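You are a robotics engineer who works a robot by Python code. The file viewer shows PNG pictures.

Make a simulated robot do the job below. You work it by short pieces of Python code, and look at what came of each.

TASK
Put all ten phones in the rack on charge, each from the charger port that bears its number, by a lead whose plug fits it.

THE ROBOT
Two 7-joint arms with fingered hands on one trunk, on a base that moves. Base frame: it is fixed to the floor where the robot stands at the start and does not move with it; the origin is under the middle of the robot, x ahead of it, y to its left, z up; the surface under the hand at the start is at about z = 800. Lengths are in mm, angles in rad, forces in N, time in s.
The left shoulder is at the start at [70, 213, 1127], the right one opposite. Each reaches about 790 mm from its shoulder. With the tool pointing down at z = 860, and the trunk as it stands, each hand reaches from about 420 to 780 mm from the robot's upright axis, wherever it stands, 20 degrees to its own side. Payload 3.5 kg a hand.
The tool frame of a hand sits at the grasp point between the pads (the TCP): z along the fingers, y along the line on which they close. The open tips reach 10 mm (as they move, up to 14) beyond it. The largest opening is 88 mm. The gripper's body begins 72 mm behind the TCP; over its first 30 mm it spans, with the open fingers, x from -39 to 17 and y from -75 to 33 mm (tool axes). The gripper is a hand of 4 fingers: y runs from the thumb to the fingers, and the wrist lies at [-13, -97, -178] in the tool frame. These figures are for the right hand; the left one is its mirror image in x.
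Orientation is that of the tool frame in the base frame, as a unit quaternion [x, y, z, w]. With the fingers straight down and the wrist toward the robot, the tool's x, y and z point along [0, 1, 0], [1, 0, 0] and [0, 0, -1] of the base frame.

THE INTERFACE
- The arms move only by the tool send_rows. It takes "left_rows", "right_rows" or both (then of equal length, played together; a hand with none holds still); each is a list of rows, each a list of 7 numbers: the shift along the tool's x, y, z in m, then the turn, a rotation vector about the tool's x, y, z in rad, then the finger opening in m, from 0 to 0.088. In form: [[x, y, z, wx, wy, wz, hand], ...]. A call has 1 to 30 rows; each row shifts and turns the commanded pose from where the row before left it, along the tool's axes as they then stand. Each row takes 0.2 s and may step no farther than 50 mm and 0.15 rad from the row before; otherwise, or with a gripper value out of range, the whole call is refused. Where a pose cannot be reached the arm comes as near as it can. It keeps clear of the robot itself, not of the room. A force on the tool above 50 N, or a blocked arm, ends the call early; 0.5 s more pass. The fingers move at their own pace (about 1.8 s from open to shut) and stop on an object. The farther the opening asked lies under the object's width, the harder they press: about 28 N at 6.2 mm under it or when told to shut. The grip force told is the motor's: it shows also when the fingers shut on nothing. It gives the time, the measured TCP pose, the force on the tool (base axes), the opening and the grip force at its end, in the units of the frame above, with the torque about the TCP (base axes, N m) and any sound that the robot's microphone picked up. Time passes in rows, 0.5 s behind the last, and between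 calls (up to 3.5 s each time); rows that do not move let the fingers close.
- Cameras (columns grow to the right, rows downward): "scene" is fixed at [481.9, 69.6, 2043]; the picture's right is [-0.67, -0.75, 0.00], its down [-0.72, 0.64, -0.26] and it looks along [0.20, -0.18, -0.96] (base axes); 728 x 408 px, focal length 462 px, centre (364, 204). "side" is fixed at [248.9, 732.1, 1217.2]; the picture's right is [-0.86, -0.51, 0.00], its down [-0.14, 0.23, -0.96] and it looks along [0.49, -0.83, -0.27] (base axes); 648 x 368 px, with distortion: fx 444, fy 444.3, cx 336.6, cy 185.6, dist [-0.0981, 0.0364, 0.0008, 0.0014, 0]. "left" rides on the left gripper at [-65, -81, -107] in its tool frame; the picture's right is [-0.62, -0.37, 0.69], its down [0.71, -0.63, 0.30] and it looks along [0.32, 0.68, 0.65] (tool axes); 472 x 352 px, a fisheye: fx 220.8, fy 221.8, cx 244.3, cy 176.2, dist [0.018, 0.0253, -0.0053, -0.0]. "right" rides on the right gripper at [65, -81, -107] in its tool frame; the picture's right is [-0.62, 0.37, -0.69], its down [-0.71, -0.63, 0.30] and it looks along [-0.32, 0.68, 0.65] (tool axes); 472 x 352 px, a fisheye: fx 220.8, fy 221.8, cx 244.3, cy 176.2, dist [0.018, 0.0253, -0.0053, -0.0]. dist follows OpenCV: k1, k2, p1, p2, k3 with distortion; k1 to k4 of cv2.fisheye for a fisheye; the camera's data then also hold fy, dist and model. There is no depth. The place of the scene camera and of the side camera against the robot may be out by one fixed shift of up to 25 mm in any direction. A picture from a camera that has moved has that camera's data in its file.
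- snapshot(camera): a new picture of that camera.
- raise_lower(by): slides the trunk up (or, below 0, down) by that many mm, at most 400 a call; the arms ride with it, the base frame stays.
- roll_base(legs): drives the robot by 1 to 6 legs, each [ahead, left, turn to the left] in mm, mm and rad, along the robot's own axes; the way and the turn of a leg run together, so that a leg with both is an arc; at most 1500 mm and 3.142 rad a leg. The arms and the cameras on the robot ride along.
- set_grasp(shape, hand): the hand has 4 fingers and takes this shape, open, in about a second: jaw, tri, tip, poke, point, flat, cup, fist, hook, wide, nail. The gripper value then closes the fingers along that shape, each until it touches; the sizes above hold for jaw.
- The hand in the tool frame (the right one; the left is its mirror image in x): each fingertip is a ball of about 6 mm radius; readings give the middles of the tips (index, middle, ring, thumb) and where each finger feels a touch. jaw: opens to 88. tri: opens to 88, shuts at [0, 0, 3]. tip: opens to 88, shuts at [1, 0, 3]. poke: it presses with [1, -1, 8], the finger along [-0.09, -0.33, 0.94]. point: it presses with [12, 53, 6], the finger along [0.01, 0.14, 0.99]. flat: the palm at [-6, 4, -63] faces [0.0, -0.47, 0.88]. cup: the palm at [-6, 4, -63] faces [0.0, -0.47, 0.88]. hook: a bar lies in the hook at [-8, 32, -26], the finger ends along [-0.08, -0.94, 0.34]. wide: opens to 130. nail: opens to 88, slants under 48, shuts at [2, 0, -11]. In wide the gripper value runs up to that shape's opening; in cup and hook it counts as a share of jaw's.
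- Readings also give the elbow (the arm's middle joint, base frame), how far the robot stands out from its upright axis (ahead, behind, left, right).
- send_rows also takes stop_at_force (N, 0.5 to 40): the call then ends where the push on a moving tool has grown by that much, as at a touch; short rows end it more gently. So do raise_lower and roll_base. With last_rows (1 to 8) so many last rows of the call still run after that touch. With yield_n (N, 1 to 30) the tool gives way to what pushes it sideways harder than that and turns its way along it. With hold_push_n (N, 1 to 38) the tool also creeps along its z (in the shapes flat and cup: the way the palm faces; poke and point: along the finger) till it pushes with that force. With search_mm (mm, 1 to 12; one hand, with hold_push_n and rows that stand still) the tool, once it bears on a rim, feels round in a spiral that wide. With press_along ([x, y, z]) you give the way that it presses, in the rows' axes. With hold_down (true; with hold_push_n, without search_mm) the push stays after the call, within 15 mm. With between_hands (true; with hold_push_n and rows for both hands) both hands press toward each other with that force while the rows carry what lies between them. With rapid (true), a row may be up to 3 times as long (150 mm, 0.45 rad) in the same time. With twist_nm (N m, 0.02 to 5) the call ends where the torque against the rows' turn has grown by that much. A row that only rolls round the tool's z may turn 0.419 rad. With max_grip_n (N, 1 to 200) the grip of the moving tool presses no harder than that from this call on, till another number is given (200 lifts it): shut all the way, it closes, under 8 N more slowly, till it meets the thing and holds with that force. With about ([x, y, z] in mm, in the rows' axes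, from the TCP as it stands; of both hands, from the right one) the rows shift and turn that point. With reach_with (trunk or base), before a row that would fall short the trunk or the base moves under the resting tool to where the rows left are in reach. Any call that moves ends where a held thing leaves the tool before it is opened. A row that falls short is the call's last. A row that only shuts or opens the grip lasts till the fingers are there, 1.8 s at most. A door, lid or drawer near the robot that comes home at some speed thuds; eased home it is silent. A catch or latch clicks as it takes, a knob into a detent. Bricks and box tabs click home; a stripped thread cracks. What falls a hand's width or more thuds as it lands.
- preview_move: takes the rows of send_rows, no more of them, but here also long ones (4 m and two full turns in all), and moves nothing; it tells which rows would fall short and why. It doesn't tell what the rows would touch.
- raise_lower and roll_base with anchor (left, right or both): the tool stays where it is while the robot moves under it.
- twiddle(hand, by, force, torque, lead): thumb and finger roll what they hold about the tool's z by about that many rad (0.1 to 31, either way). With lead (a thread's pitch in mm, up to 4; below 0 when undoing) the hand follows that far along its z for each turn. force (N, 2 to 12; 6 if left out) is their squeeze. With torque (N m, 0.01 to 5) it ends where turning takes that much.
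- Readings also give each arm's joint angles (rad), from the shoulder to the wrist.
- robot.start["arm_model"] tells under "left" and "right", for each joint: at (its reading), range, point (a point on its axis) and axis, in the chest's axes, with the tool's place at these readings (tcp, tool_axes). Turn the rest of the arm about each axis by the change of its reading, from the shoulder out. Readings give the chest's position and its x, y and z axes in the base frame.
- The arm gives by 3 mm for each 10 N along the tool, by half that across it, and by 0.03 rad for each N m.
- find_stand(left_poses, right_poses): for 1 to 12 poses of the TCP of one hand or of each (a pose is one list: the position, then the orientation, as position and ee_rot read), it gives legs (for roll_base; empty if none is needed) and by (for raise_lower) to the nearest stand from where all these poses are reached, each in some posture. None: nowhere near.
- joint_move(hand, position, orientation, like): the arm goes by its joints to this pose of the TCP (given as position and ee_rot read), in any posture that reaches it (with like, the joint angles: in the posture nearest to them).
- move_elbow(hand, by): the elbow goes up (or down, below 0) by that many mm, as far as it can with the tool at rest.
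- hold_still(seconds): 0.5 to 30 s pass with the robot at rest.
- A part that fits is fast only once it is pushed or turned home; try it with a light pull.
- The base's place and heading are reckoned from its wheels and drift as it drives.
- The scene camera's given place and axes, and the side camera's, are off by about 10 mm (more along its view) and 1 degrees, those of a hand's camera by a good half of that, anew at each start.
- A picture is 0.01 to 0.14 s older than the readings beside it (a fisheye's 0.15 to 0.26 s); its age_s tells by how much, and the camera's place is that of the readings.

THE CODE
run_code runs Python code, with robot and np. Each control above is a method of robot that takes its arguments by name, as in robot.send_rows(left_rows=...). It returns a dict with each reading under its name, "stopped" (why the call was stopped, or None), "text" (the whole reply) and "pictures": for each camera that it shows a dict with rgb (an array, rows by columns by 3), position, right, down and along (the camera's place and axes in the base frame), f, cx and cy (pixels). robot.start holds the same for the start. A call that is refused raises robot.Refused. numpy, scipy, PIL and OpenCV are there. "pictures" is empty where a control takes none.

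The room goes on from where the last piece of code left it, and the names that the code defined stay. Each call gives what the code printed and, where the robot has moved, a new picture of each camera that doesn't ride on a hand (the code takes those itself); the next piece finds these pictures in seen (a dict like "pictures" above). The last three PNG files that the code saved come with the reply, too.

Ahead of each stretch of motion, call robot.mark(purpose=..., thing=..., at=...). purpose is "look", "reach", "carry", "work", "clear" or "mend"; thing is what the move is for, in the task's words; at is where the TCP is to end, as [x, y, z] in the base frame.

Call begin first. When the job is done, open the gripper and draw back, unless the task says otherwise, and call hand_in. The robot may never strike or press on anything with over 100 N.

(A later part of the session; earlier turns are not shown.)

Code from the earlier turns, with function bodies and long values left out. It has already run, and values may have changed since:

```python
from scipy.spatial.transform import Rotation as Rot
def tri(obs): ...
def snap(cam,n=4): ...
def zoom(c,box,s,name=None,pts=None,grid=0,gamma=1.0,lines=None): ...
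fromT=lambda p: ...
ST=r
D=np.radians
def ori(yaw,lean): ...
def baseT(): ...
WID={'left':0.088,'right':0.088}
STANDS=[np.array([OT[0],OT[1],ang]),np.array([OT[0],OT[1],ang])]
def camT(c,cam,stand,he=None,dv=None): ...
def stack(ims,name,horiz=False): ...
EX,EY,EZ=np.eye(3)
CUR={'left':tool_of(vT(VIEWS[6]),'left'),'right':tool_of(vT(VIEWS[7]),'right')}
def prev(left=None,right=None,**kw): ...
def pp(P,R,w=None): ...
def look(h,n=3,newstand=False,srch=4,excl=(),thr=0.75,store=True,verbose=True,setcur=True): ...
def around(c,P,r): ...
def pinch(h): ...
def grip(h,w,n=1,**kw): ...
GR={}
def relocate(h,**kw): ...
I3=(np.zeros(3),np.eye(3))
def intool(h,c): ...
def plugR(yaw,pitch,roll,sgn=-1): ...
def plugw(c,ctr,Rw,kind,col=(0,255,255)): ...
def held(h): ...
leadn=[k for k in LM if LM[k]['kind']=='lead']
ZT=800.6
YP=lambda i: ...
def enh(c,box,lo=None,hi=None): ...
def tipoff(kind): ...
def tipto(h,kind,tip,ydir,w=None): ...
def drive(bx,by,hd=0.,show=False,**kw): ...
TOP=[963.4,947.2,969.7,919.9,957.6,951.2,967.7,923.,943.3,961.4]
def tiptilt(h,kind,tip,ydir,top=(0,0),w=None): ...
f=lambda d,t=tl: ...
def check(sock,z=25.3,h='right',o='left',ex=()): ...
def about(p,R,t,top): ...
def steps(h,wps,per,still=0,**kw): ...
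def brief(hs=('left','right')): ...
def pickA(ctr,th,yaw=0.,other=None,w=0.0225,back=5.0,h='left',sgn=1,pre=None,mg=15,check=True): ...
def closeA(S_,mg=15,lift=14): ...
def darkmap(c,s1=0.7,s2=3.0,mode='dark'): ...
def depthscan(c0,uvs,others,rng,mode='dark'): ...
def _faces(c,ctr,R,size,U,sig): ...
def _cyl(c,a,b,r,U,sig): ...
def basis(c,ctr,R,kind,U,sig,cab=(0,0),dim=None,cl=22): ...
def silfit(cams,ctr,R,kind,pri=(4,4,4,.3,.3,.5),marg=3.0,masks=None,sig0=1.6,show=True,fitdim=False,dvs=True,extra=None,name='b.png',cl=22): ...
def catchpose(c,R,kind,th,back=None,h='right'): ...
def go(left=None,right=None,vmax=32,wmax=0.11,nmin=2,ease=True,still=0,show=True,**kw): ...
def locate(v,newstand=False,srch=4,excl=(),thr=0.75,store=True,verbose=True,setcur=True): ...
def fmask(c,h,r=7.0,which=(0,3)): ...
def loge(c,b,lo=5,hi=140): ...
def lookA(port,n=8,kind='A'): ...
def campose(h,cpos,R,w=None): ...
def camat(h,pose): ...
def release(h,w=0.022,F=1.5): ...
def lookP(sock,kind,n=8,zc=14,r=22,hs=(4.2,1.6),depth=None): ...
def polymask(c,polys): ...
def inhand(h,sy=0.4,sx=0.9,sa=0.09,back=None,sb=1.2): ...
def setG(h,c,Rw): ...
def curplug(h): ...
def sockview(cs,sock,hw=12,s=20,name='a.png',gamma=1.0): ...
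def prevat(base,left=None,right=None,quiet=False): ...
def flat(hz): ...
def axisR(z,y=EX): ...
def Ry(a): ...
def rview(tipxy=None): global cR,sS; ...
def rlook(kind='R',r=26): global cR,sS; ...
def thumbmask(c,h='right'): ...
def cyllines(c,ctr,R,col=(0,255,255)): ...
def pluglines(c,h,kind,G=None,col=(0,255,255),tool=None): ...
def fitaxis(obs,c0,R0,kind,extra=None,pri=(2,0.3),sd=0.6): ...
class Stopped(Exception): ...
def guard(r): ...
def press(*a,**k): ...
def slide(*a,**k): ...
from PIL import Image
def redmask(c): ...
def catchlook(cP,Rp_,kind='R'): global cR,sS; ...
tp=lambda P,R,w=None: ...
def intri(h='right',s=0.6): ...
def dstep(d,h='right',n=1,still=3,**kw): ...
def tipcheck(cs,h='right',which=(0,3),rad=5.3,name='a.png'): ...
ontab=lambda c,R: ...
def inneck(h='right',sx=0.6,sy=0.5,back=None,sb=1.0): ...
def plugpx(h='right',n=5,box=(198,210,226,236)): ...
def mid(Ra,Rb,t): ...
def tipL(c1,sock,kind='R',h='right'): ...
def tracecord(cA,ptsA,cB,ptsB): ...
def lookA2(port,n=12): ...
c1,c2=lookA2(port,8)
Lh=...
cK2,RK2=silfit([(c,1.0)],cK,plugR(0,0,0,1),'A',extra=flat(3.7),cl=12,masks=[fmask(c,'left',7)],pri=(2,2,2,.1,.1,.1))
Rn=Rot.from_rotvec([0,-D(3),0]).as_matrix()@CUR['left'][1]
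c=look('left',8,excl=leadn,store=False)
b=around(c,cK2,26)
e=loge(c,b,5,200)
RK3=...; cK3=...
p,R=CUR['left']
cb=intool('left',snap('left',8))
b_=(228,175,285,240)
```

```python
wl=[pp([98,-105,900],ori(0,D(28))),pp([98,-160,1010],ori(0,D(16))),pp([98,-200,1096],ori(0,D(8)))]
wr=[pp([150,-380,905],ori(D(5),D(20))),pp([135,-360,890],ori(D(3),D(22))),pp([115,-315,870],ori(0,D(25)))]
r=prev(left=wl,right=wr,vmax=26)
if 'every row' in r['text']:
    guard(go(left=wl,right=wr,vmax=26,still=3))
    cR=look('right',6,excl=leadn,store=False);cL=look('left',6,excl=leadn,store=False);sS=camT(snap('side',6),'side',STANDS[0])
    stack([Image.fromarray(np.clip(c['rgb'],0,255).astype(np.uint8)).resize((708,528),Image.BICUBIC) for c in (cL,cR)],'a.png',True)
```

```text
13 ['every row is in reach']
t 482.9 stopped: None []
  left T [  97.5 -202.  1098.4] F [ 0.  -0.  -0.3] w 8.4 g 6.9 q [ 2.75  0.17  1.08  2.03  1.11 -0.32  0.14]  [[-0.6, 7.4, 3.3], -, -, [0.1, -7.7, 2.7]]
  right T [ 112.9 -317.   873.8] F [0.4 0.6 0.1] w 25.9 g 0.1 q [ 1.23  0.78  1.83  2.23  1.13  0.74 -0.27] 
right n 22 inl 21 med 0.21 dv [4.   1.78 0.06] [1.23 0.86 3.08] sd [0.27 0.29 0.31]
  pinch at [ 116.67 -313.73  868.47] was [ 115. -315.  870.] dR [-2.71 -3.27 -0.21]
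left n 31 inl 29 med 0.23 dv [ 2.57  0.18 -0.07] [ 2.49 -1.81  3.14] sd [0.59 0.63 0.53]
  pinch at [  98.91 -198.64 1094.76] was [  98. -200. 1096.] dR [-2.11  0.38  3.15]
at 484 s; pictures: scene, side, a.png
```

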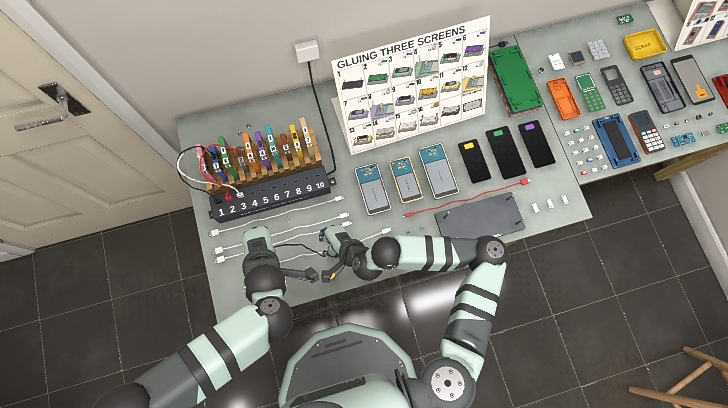

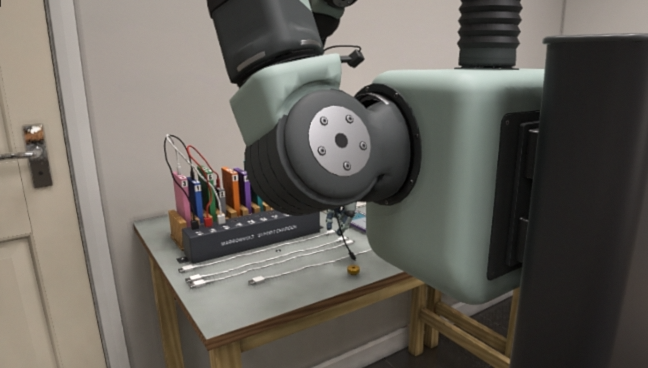

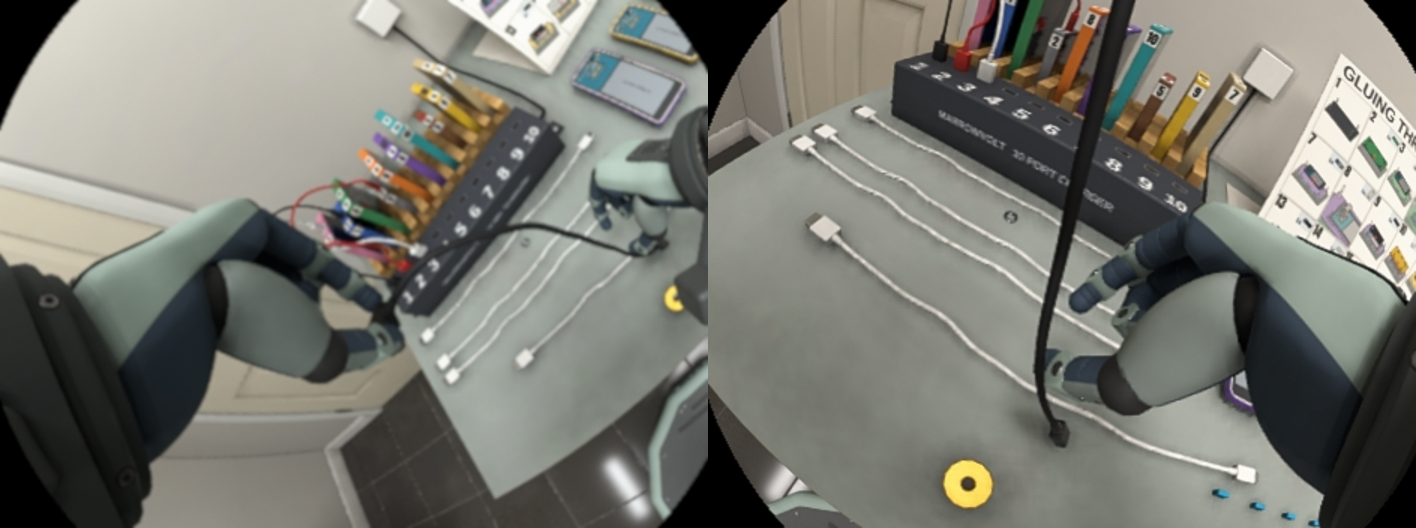

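```python
X,res=tri([(cR,((1059-708)/1.5,432/1.5)),(sS,(351,251))]);print(X,res)
ims=[]
for c,r_ in((cR,24),(sS,14),(cL,14)):
    b=around(c,X,r_);ims.append(zoom(enh(c,b),b,240/r_,grid=5))
stack(ims,'a.png',True)
KLp=np.array([(395,292),(420,265),(470,238),(520,227),(570,235),(620,252)])/1.5
KRp=(np.array([(1050,415),(1040,380),(1047,320),(1065,250),(1085,170),(1105,80),(1122,0)])-[708,0])/1.5
kc=tracecord(cR,KRp,cL,np.array([(395,292),(420,265),(470,238),(520,227),(570,235),(620,252),(640,255),(660,245)])/1.5)
cb=intool('left',cL);cb=intool('left',snap('left',8));b_=(228,175,285,240)
stack([zoom(loge(cb,b_,5,200),b_,9,grid=10),zoom(loge(cb,b_,5,200),b_,9,grid=10,lines=pluglines(cb,'left','A',tool=I3))],'b.png',True)
print(ST['left_fingertips'])
```

```text
[  88.82 -339.88  826.07] [array([-0.4, -0.7]), array([ 0.3, -0. ])]
[228.   276.67] [  88. -329.  844.] 0.0
[221.33 253.33] [  85. -313.  883.] 0.1
[226.   213.33] [  82. -304.  924.] 0.1
[238.   166.67] [  80. -300.  950.] 0.8
[251.33 113.33] [  88. -295.  961.] 2.7
[264.67  53.33] [  94. -291.  975.] 3.1
[276.   0.] [  96. -287.  989.] 2.8
[[-2.1, 11.4, 4.2], [6.3, -1.3, -50.8], [21.0, -2.6, -55.7], [-0.1, -13.7, 2.4]]
at 484 s; pictures: a.png, b.png
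```

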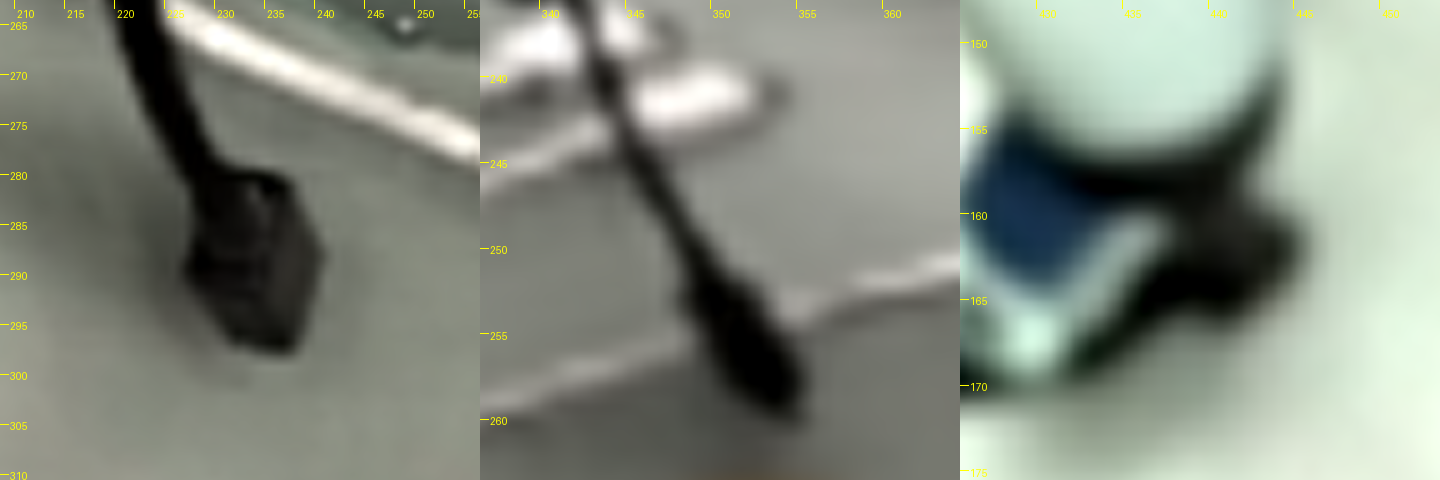

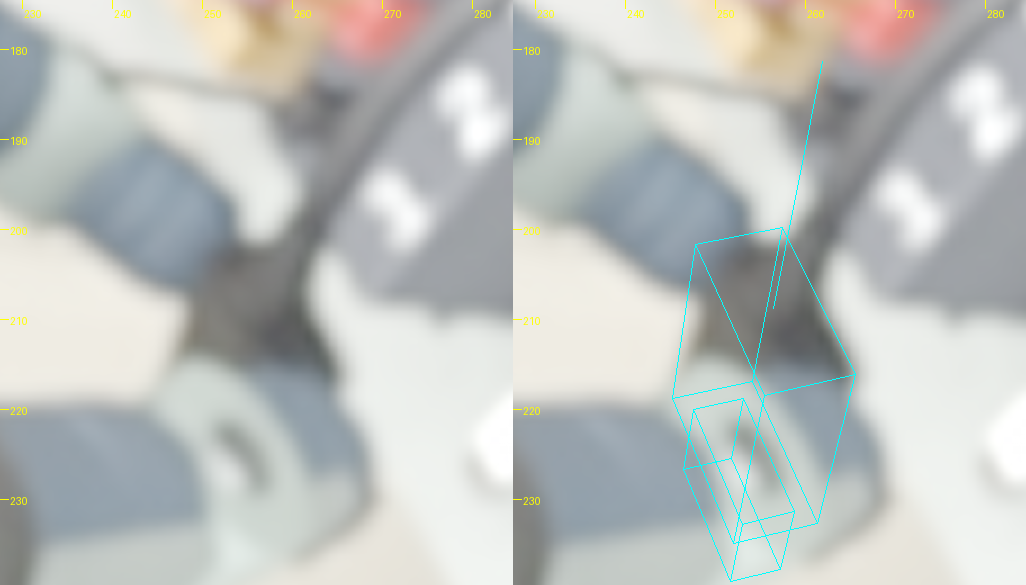

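```python
X,res=tri([(cR,(234,289)),(sS,(352.2,256.2))]);print(X,res)
ontabK=lambda c,R:[((c+R[:,2]*tipoff('K'))[2]-801.2)/0.7]
print(tipoff('K'))
ca,Ra=silfit([(cR,1.0),(sS,1.0)],X,axisR([0.05,-0.5,-0.86],EX),'K',cl=16,extra=ontabK,dvs=0.4,masks=[None,None])
print(ca+Ra[:,2]*tipoff('K'))
```

```text
[  91.88 -344.23  811.87] [array([0.1, 0.3]), array([-0.1,  0. ])]
15.65
ctr [  91.45 -343.23  814.28] axis [ 0.09 -0.48 -0.87] width dir [0.99 0.17 0.01] 
 q [-0.35 -0.3  -2.61] [-2.61  0.89 -7.97] sd [0.33 0.39 0.63] [0.75 0.6  1.55] dim [ 7.  10.3 19.3] px [-0.04 -0.02 -0.   -0.27] cost 69.1
[  92.92 -350.81  800.67]
at 484 s; pictures: b.png
```

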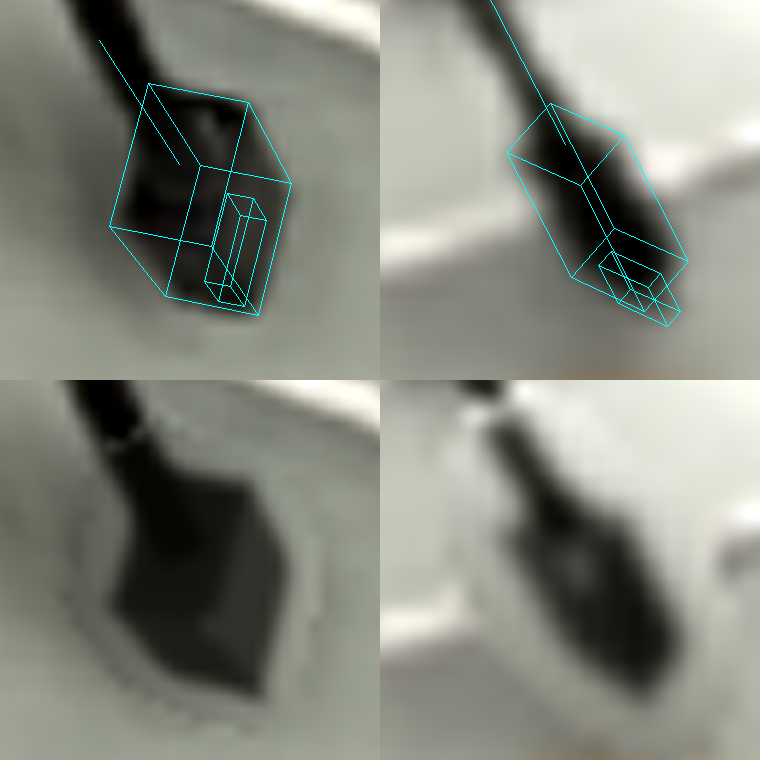

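```python
P,Rt=catchpose(ca,Ra,'K',D(63),back=5.0);print(P,Rt)
PT=np.array([0.5,-0.6,2.6])
wp=[tp([116,-350,862],mid(CUR['right'][1],Rt,0.35),0.024),tp(P+[4,-26,24],mid(CUR['right'][1],Rt,0.8),0.024),tp(P+[1,-12,7],Rt,0.024),tp(P,Rt,0.022)]
robot.mark(purpose='reach',thing='black lead, small plug',at=fromT(P).tolist())
r=prev(right=wp,vmax=14,wmax=0.08)
if 'every row' in r['text']:
    cR_prev=cR
    go(right=wp,vmax=14,wmax=0.08,still=2,max_grip_n=6)
    catchlook(ca,Ra,'K')
    cb_,Rb_=silfit([(cR,1.0),(sS,0.6)],ca,Ra,'K',masks=[fmask(cR,'right',7),fmask(sS,'right',7)],cl=16,extra=ontabK,dvs=0.4,pri=(3,3,3,.15,.15,.2))
    p,R=CUR['right']
    for c_,R_ in((ca,Ra),(cb_,Rb_)): print('grip point',R.T@(c_-5*R_[:,2]-p),'axis',R.T@R_[:,2],'width',R.T@R_[:,1])
```

```text
[  90.97 -340.81  818.63] [[-0.17  0.99  0.02]
 [ 0.98  0.17 -0.04]
 [-0.04  0.01 -1.  ]]
10 ['every row is in reach']
t 486.1 stopped: None []
  right T [  86.9 -345.2  822.2] F [-0.1  0.2 -0.3] w 20.0 g 0.0 q [ 1.61  0.47  1.28  2.22  1.37  0.8  -0.01] 
[  91.77 -343.76  817.45] [[0.0, 16.8, 3.5], [-7.3, -2.9, -38.0], [-21.1, -5.7, -46.2], [-0.4, -18.3, 3.6]]
ctr [  92.32 -344.25  815.17] axis [ 0.03 -0.38 -0.93] width dir [ 1.    0.1  -0.01] 
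 q [-1.44  0.71 -0.19] [2.81 7.39 3.21] sd [0.31 0.64 0.76] [2.06 0.75 1.06] dim [ 7.  10.3 19.3] px [-0.01 -0.07  0.23 -0.25] cost 53.9
grip point [ 2.99 -0.98  2.48] axis [-0.45  0.    0.89] width [ 0.  1. -0.]
grip point [ 1.2  -0.04  1.4 ] axis [-0.33 -0.04  0.94] width [-0.07  1.    0.02]
at 486 s; pictures: scene, side, a.png, b.png
```

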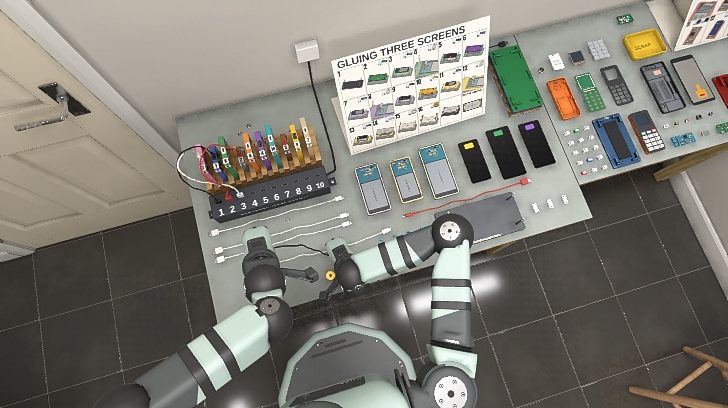

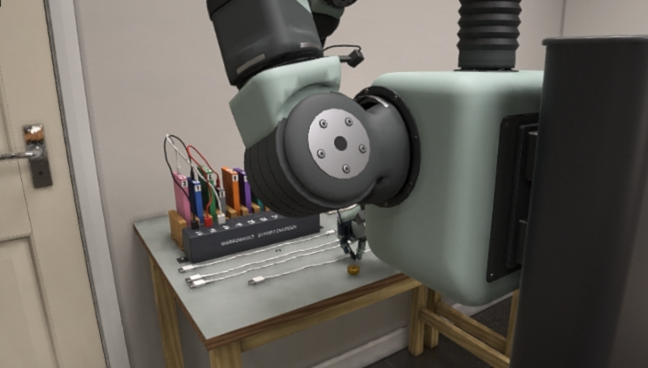

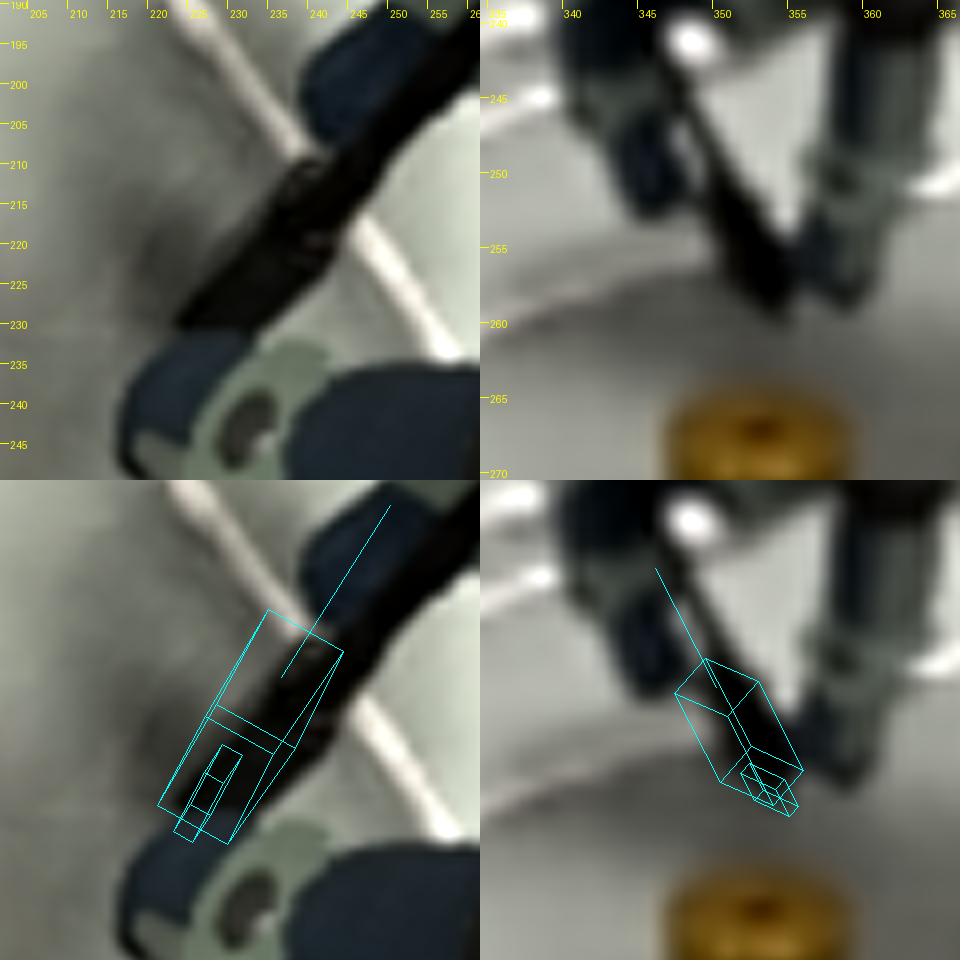

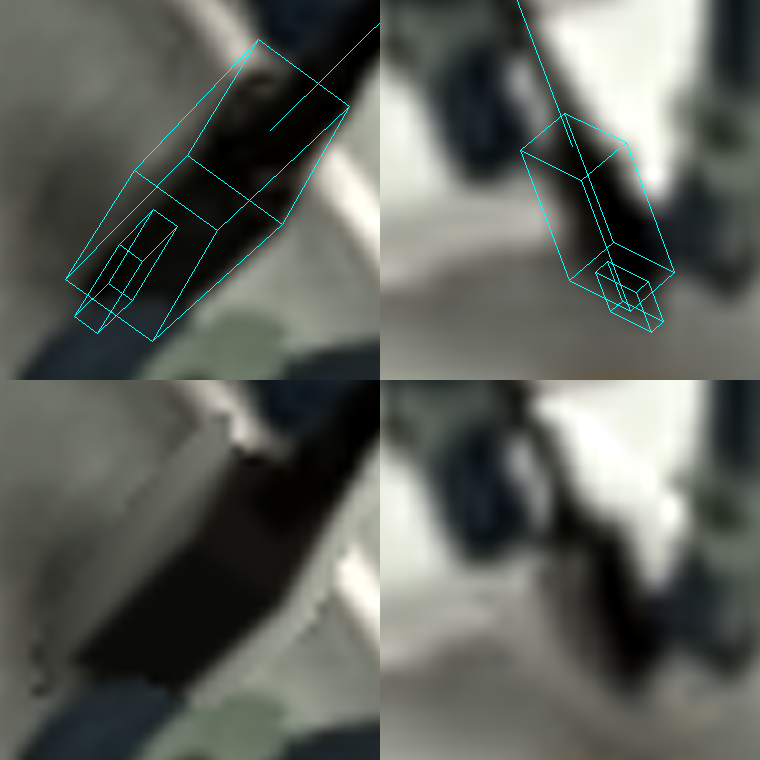

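```python
p,R=CUR['right'];d=R@np.array([0.9,0.4,-0.8])
guard(go(right=[(p+d,R,0.018)],vmax=2,nmin=2))
guard(grip('right',0.0,n=3,max_grip_n=6));print(ST['right_fingertips'])
cR=look('right',8,excl=leadn,store=False,verbose=False);sS=camT(snap('side',8),'side',STANDS[0])
exi=inhand('right')
c3,R3=silfit([(cR,1.0),(sS,0.5)],cb_,Rb_,'K',masks=[fmask(cR,'right',6.5),fmask(sS,'right',7)],cl=16,extra=lambda c,Rw:exi(c,Rw)+[((c+Rw[:,2]*tipoff('K'))[2]-801.2)/1.2],dvs=0.4,pri=(3,3,3,.15,.15,.2))
setG('right',c3,R3);print(GR['right'])
```

```text
t 487.6 stopped: None []
  right T [  89.6 -343.   823.7] F [-0.6  0.6  0.5] w 17.5 g 0.0 q [1.67 0.44 1.2  2.21 1.31 0.78 0.01] 
t 489.2 stopped: None []
  right T [  89.6 -342.5  824.1] F [-0.3  0.   0.2] w 2.4 g 5.5 q [1.67 0.44 1.21 2.21 1.31 0.78 0.01]  [[1.9, 4.2, 4.0], -, -, [-0.4, -7.2, 2.9]]
[[0.6, 7.8, 3.6], [-7.1, -2.8, -47.6], [-20.9, -6.6, -52.0], [0.5, -10.4, 2.5]]
ctr [  91.43 -342.65  815.79] axis [ 0.04 -0.35 -0.94] width dir [1.   0.08 0.01] 
 q [ 1.33 -0.74 -1.21] [-0.8   1.77  1.18] sd [0.38 0.45 0.94] [3.42 1.41 3.43] dim [ 7.  10.3 19.3] px [-0.05  0.02 -0.12 -0.03] cost 29.5
(array([-1.19, -1.13,  7.72]), array([[ 0.95, -0.08, -0.31],
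       [ 0.08,  1.  , -0.03],
       [ 0.31,  0.  ,  0.95]]))
at 489 s; pictures: scene, side, b.png
```

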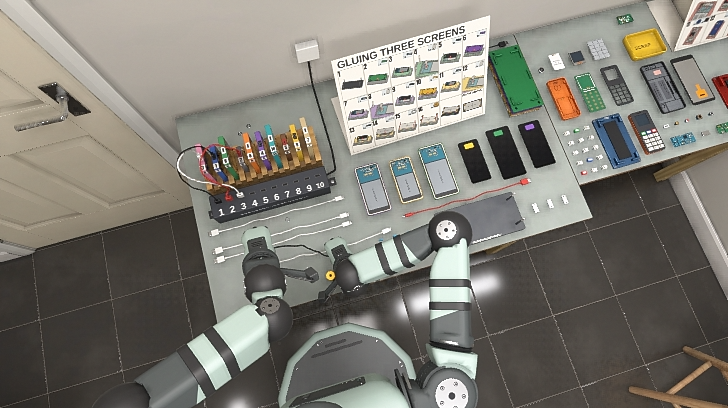

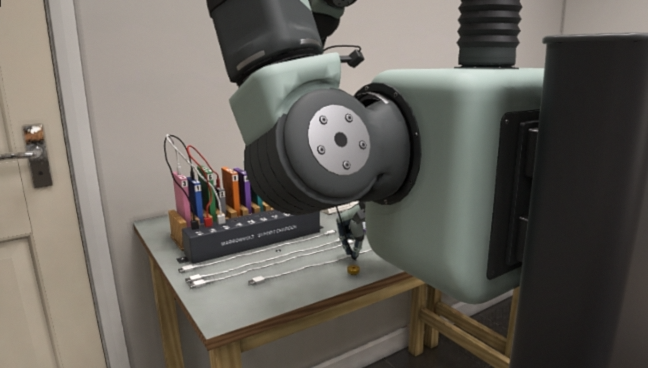

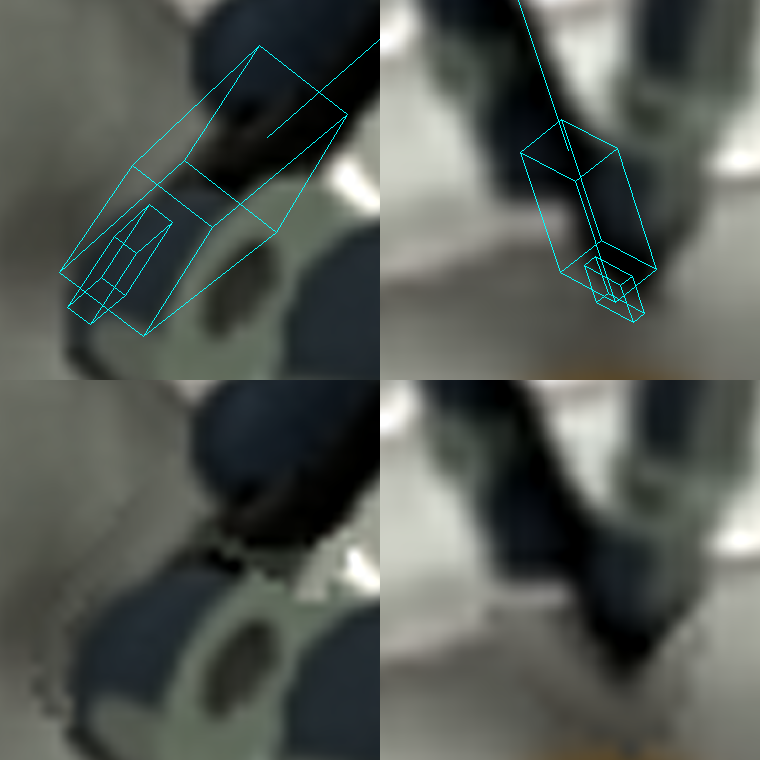

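```python
def carryplan(sock,kind,bt,camx=180,dy=20,camz=1045,clear=990,yd=EX,Lmid=None):
    b0=baseT();off=np.r_[np.array(bt)-b0[:2],0]
    Lobs=campose('left',[camx,sock[1]+dy,camz],ori(D(45),D(-38)))
    Rh=tipto('right',kind,[sock[0]-4,sock[1],clear],yd)
    (pl,Rl),(pr,Rr)=CUR['left'],CUR['right'];Le=Lobs[0]-off;Re=Rh[0]-off
    WL=[(pl+[5,15,-8],mid(Rl,Lobs[1],0.12),None),(0.6*pl+0.4*Le+[-15,45,10],mid(Rl,Lobs[1],0.5),None),(0.2*pl+0.8*Le+[-15,25,5],mid(Rl,Lobs[1],0.85),None),(Le,Lobs[1],None)]
    WR=[(pr+[4,0,30],mid(Rr,Rh[1],0.1),None),(0.7*pr+0.3*Re+[0,-20,45],mid(Rr,Rh[1],0.45),None),(0.3*pr+0.7*Re+[0,-15,50],mid(Rr,Rh[1],0.8),None),(Re,Rh[1],None)]
    print('dist',[np.linalg.norm(a[0]-b[0]).round() for a,b in zip([(pl,)]+WL,[(pr,)]+WR)],'L',Lobs[0],'R',Rh[0])
    r=prev(left=WL,right=WR,vmax=26,wmax=0.09)
    return WL,WR,'every row' in r['text']
sock=np.array([400,YP(6),TOP[5]]);bt=(-282,-255)
WL,WR,ok=carryplan(sock,'K',bt)
if ok:
    robot.mark(purpose='carry',thing='black lead to phone 4',at=fromT(sock+[0,0,20]).tolist())
    guard(go(left=WL,right=WR,vmax=26,wmax=0.09))
    ok=prevat(bt,right=[tipto('right','K',sock+[0,0,30],EX),tipto('right','K',sock+[0,0,-10],EX)])
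    if ok:
        guard(drive(*bt));cL=relocate('left',excl=leadn);cR=look('right',6,excl=leadn,store=False)
        print(held('right'),held('left'))
        stack([Image.fromarray(np.clip(c['rgb'],0,255).astype(np.uint8)).resize((708,528),Image.BICUBIC) for c in (cL,cR)],'a.png',True)
```

```text
dist [np.float64(310.0), np.float64(284.0), np.float64(225.0), np.float64(178.0), np.float64(187.0)] L [ 250.14 -160.91  921.23] R [ 397.02 -231.17 1013.39]
17 ['every row is in reach']
t 493.8 stopped: None []
  left T [ 193.5 -160.4  921.6] F [0.6 0.1 0.4] w 9.6 g 6.9 q [2.17 0.2  0.78 2.13 1.03 0.64 1.29]  [[-0.6, 7.1, 4.0], -, -, [-1.2, -9.2, 3.6]]
  right T [ 341.6 -230.4 1015.1] F [ 0.2 -0.1 -1.2] w 2.6 g 6.1 q [ 1.91  0.07  1.27  0.91  0.88 -0.11 -0.56]  [[1.4, 4.0, 3.3], -, -, [0.2, -7.0, 3.6]]
(-282, -255) 2 ['every row is in reach']
drive: stopped None baseT [-283.1  -253.14   -0.01] []
left n 22 inl 22 med 0.2 dv [ 2.74  0.43 -0.02] [1.63 0.51 6.47] sd [0.33 0.37 0.27]
baseT [-280.07 -255.68   -0.  ]
  pinch at [ 250.28 -163.28  917.7 ] was [ 247.1  -165.15  919.15] dR [1.46 0.11 5.83]
right n 18 inl 16 med 0.27 dv [ 1.16  1.58 -1.03] [-0.02 -2.58 -2.57] sd [0.36 0.35 0.27]
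  pinch at [ 396.17 -228.66 1009.53] was [ 394.99 -229.86 1010.57] dR [ 0.71 -1.96 -0.72]
right_touch: [[1.4, 5.4, 3.5], -, -, [0.1, -6.1, 3.1]] left_touch: [[-0.9, 7.9, 4.1], -, -, [0.6, -8.6, 3.4]]
at 496 s; pictures: scene, side, a.png
```

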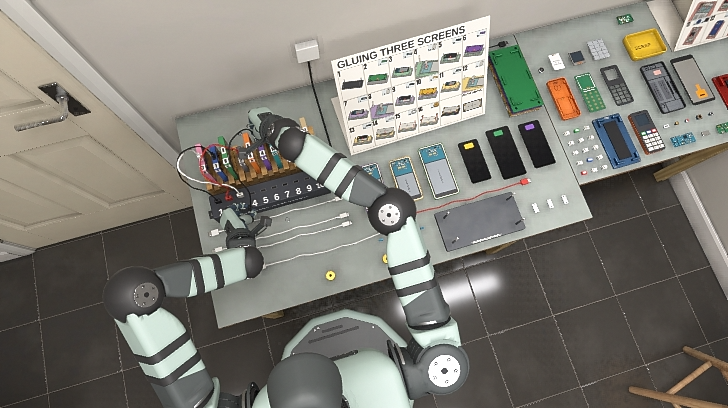

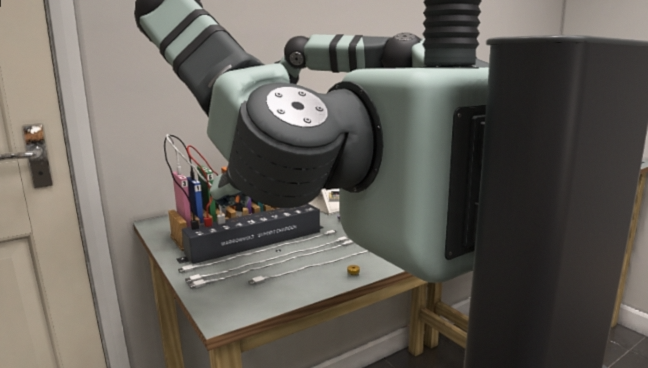

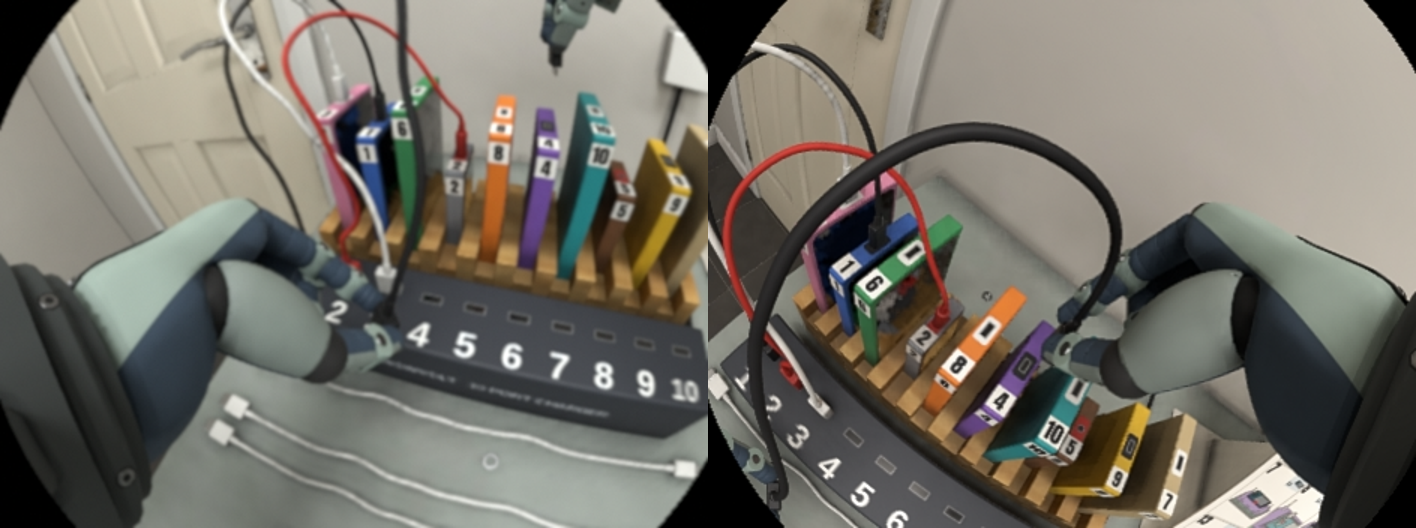

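```python
def fitP(kind,n=10,pri=(3,3,3,.2,.1,.12),wr=1.0,cl=12,init=None,setg=True):
    global c1,c2
    c1=look('left',n,excl=leadn,store=False,verbose=False);c2=look('right',n,excl=leadn,store=False,verbose=False)
    cg,Rg=init or curplug('right')
    c3,R3=silfit([(c1,1.0),(c2,wr)],cg,Rg,kind,masks=[fmask(c1,'right',6.5),fmask(c2,'right',6.5)],cl=cl,extra=inhand('right'),dvs=0.3,pri=pri)
    p,R=CUR['right'];print('tool',R.T@(c3-p),R.T@R3[:,2],'tip-sock',c3+tipoff(kind)*R3[:,2]-sock)
    if setg: setG('right',c3,R3)
    ims=[]
    for c,r_ in((c1,20),(c2,24)):
        b=around(c,c3,r_);e=loge(c,b,6,230);ims.append(stack([zoom(e,b,240/r_,grid=5),zoom(e,b,240/r_,lines=plugw(c,c3,R3,kind))],None))
    stack(ims,'a.png',True);return c3,R3
c3,R3=fitP('K')
```

```text
ctr [ 395.39 -229.85 1004.44] axis [-0.07 -0.04 -1.  ] width dir [ 1.    0.07 -0.07] 
 q [-1.29 -0.47  0.89] [ 4.06 -2.26 -3.85] sd [0.18 0.32 0.3 ] [1.41 0.55 0.84] dim [ 7.  10.3 19.3] px [ 0.11 -0.01 -0.17 -0.18] cost 63.3
tool [-2.64 -1.72  8.17] [-0.34 -0.1   0.93] tip-sock [-5.65 -0.5  37.63]
at 496 s; pictures: b.png, a.png
```

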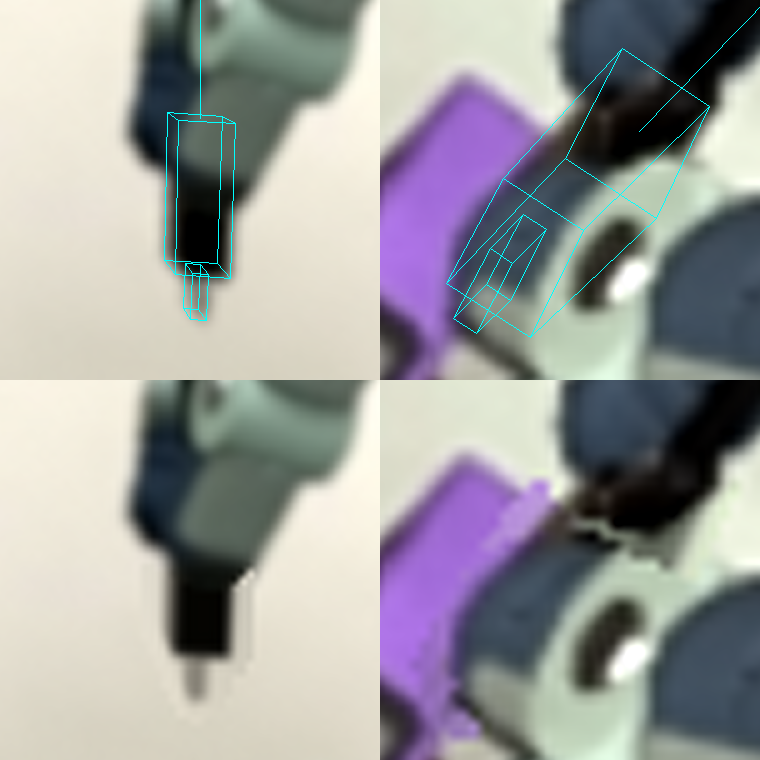

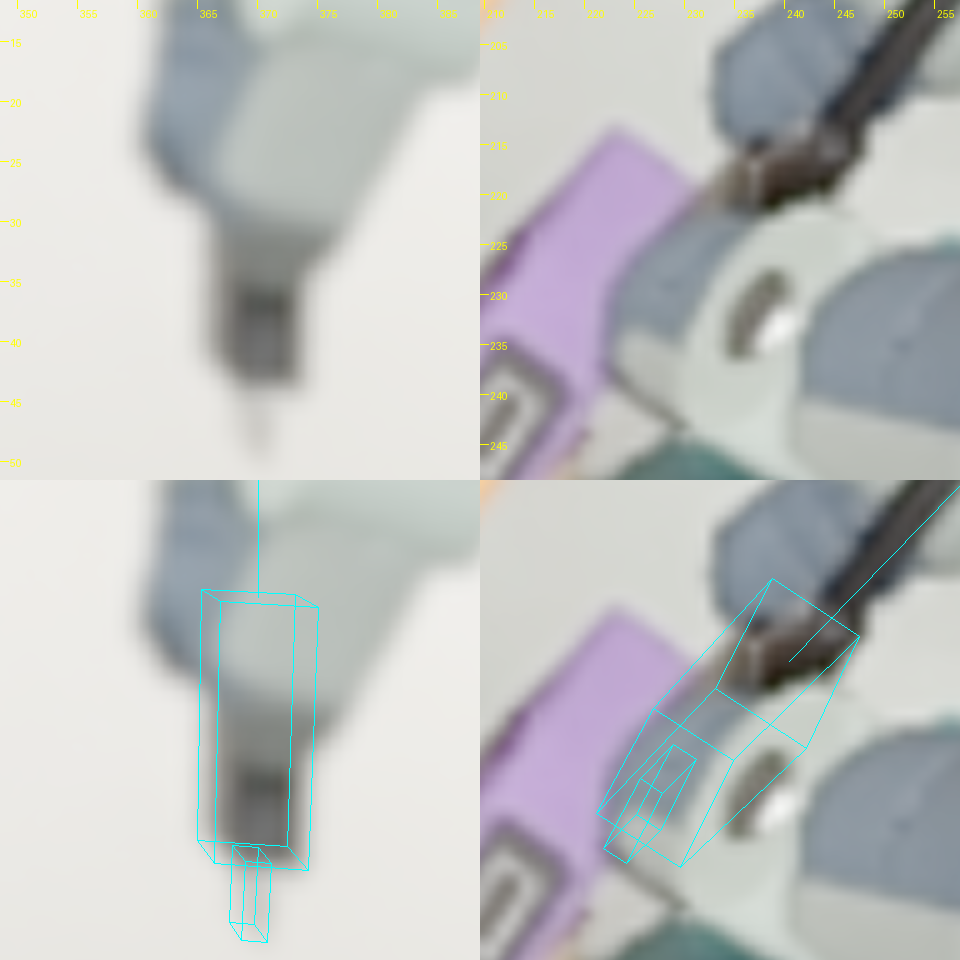

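```python
w2=tipto('right','K',sock+[0,0,5],EX)
r=prev(right=[w2,tipto('right','K',sock+[0,0,-10],EX)])
guard(go(right=[w2],vmax=9,wmax=0.05,still=3))
c3,R3=fitP('K',n=12,pri=(1,0.7,1,.06,.04,.05))
sockview([c1,c2],sock,hw=16,s=16,name='c.png')
```

```text
3 ['every row is in reach']
t 497.8 stopped: None []
  right T [ 398.8 -231.9  981.3] F [-0.3  0.3 -0. ] w 4.8 g 5.7 q [ 1.84  0.13  1.26  1.07  0.79  0.09 -0.47]  [[0.9, 5.2, 3.9], -, -, [0.5, -6.3, 2.8]]
ctr [ 400.29 -228.74  970.16] axis [ 0.03 -0.09 -1.  ] width dir [ 1.   -0.03  0.04] 
 q [1.35 0.55 0.77] [-2.13 -4.8   1.84] sd [0.22 0.38 0.37] [2.3  0.95 1.45] dim [ 7.  10.3 19.3] px [-0.27  0.07  0.25  0.04] cost 76.8
tool [-1.66 -1.23  9.4 ] [-0.42 -0.06  0.91] tip-sock [ 0.83 -0.09  3.38]
at 498 s; pictures: scene, side, b.png, a.png, c.png
```

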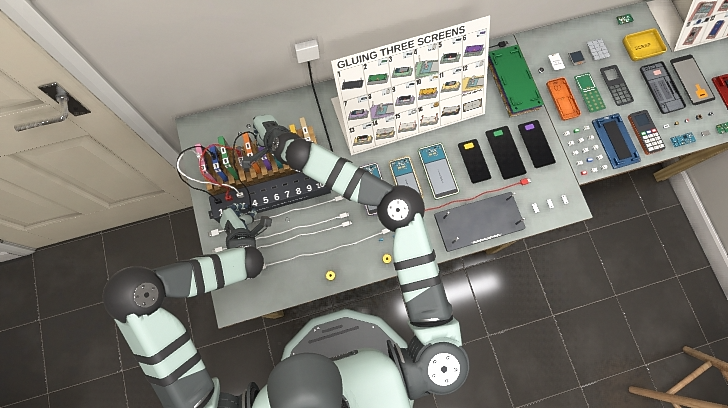

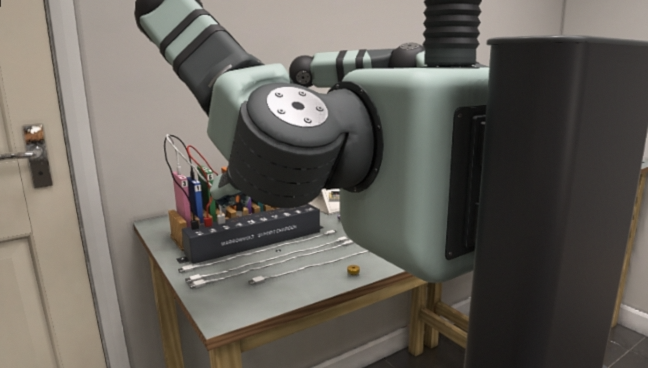

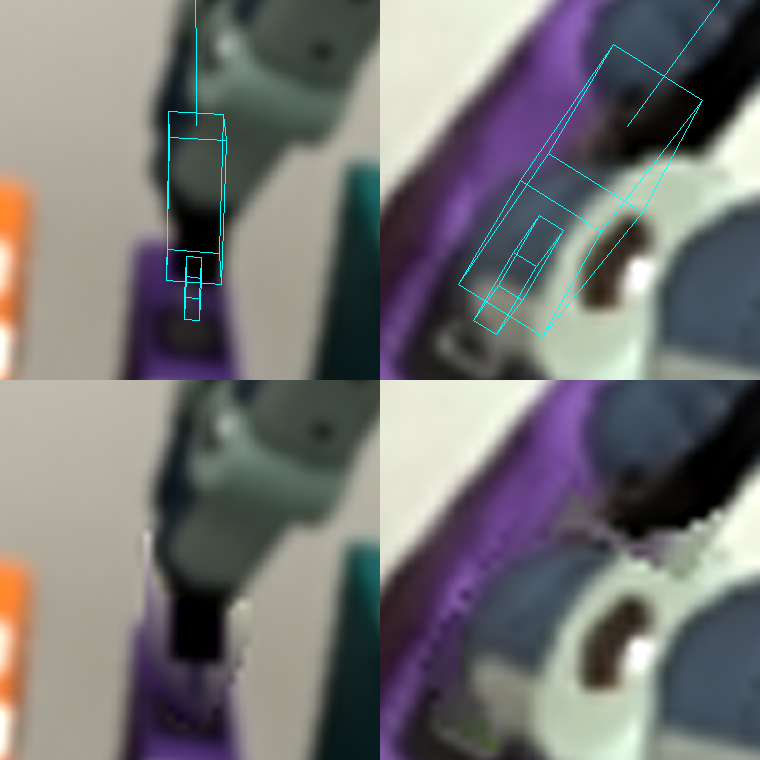

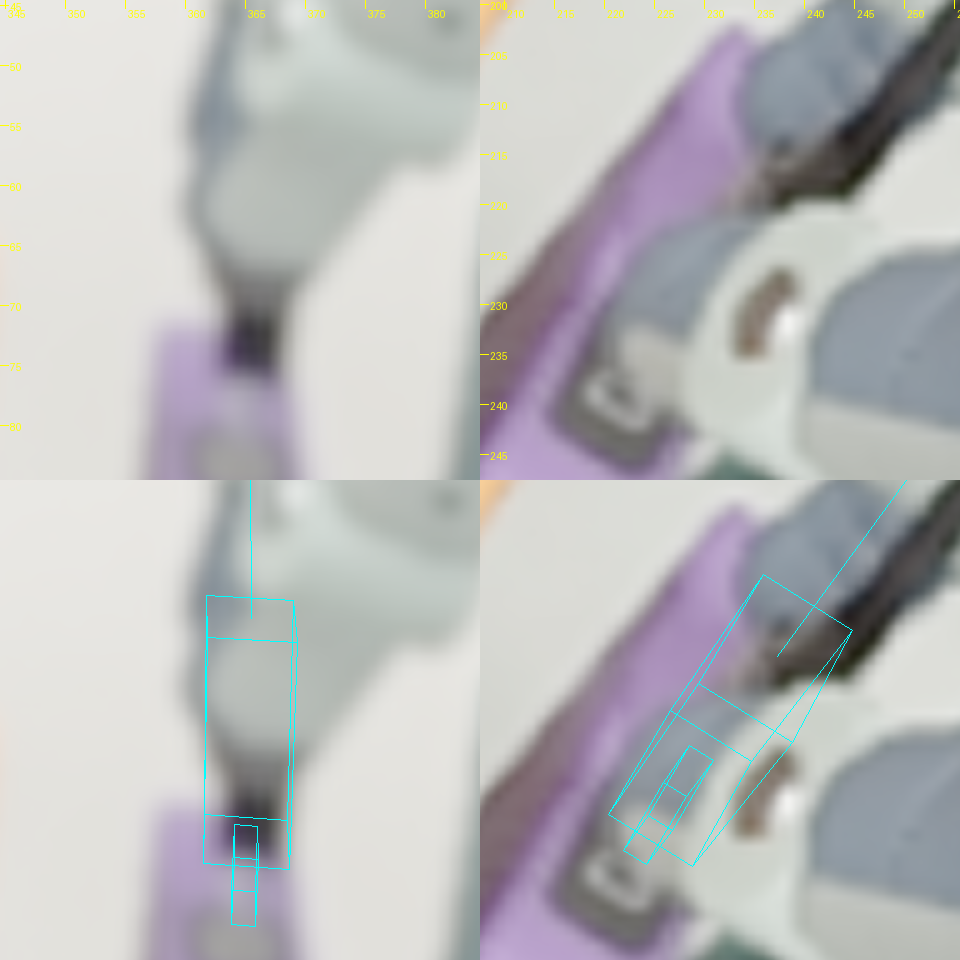

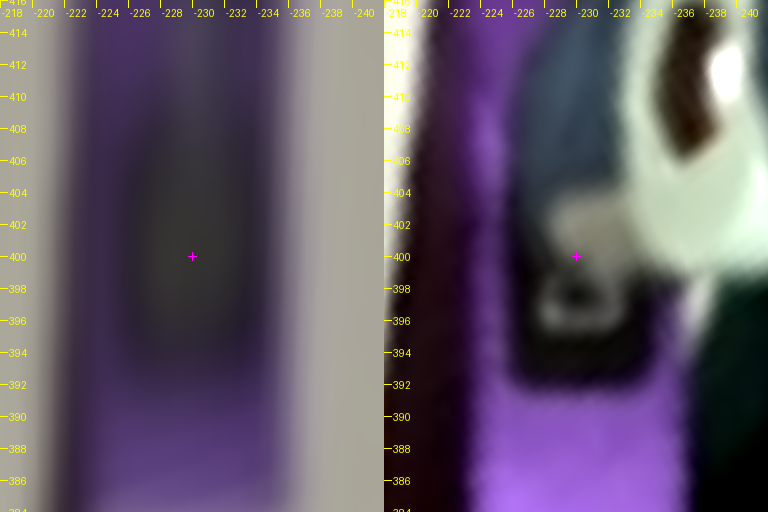

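```python
sockR=sock+[0,0.55,0]
guard(go(right=[tiptilt('right','K',sockR+[0,0,2.0],EX,top=(0,0.015))],vmax=3,wmax=0.04,still=3))
c1,c2=lookP(sockR,'K',hs=(3.9,1.3),zc=7,r=15,n=12);t,_=tipL(c1,sockR,'K')
```

```text
t 499.5 stopped: None []
  right T [ 400.  -232.5  981.4] F [ 0.4  0.3 -0.3] w 3.6 g 5.2 q [ 1.82  0.17  1.29  1.06  0.74  0.02 -0.48]  [[1.8, 4.4, 3.4], -, -, [0.1, -5.6, 2.8]]
tip-sock [0.39 1.2  2.71] axis [ 0.   -0.01 -1.  ] tips [0.9, 8.3, 4.3] [0.7, -10.0, 3.5] nlm 22 18
ctr [ 400.36 -229.43  969.37] axis [ 0.    0.05 -1.  ] width dir [ 1. -0.  0.] 
 q [-1.37 -0.01  0.2 ] [0.03 3.6  0.09] sd [0.23 0.29 0.22] [1.14 1.99 1.08] dim [ 7.  10.3 19.3] px [-0. -0.] cost 30.5
tipL-sock [0.37 0.82 2.54] axis [ 0.    0.05 -1.  ]
at 500 s; pictures: scene, side, a.png
```

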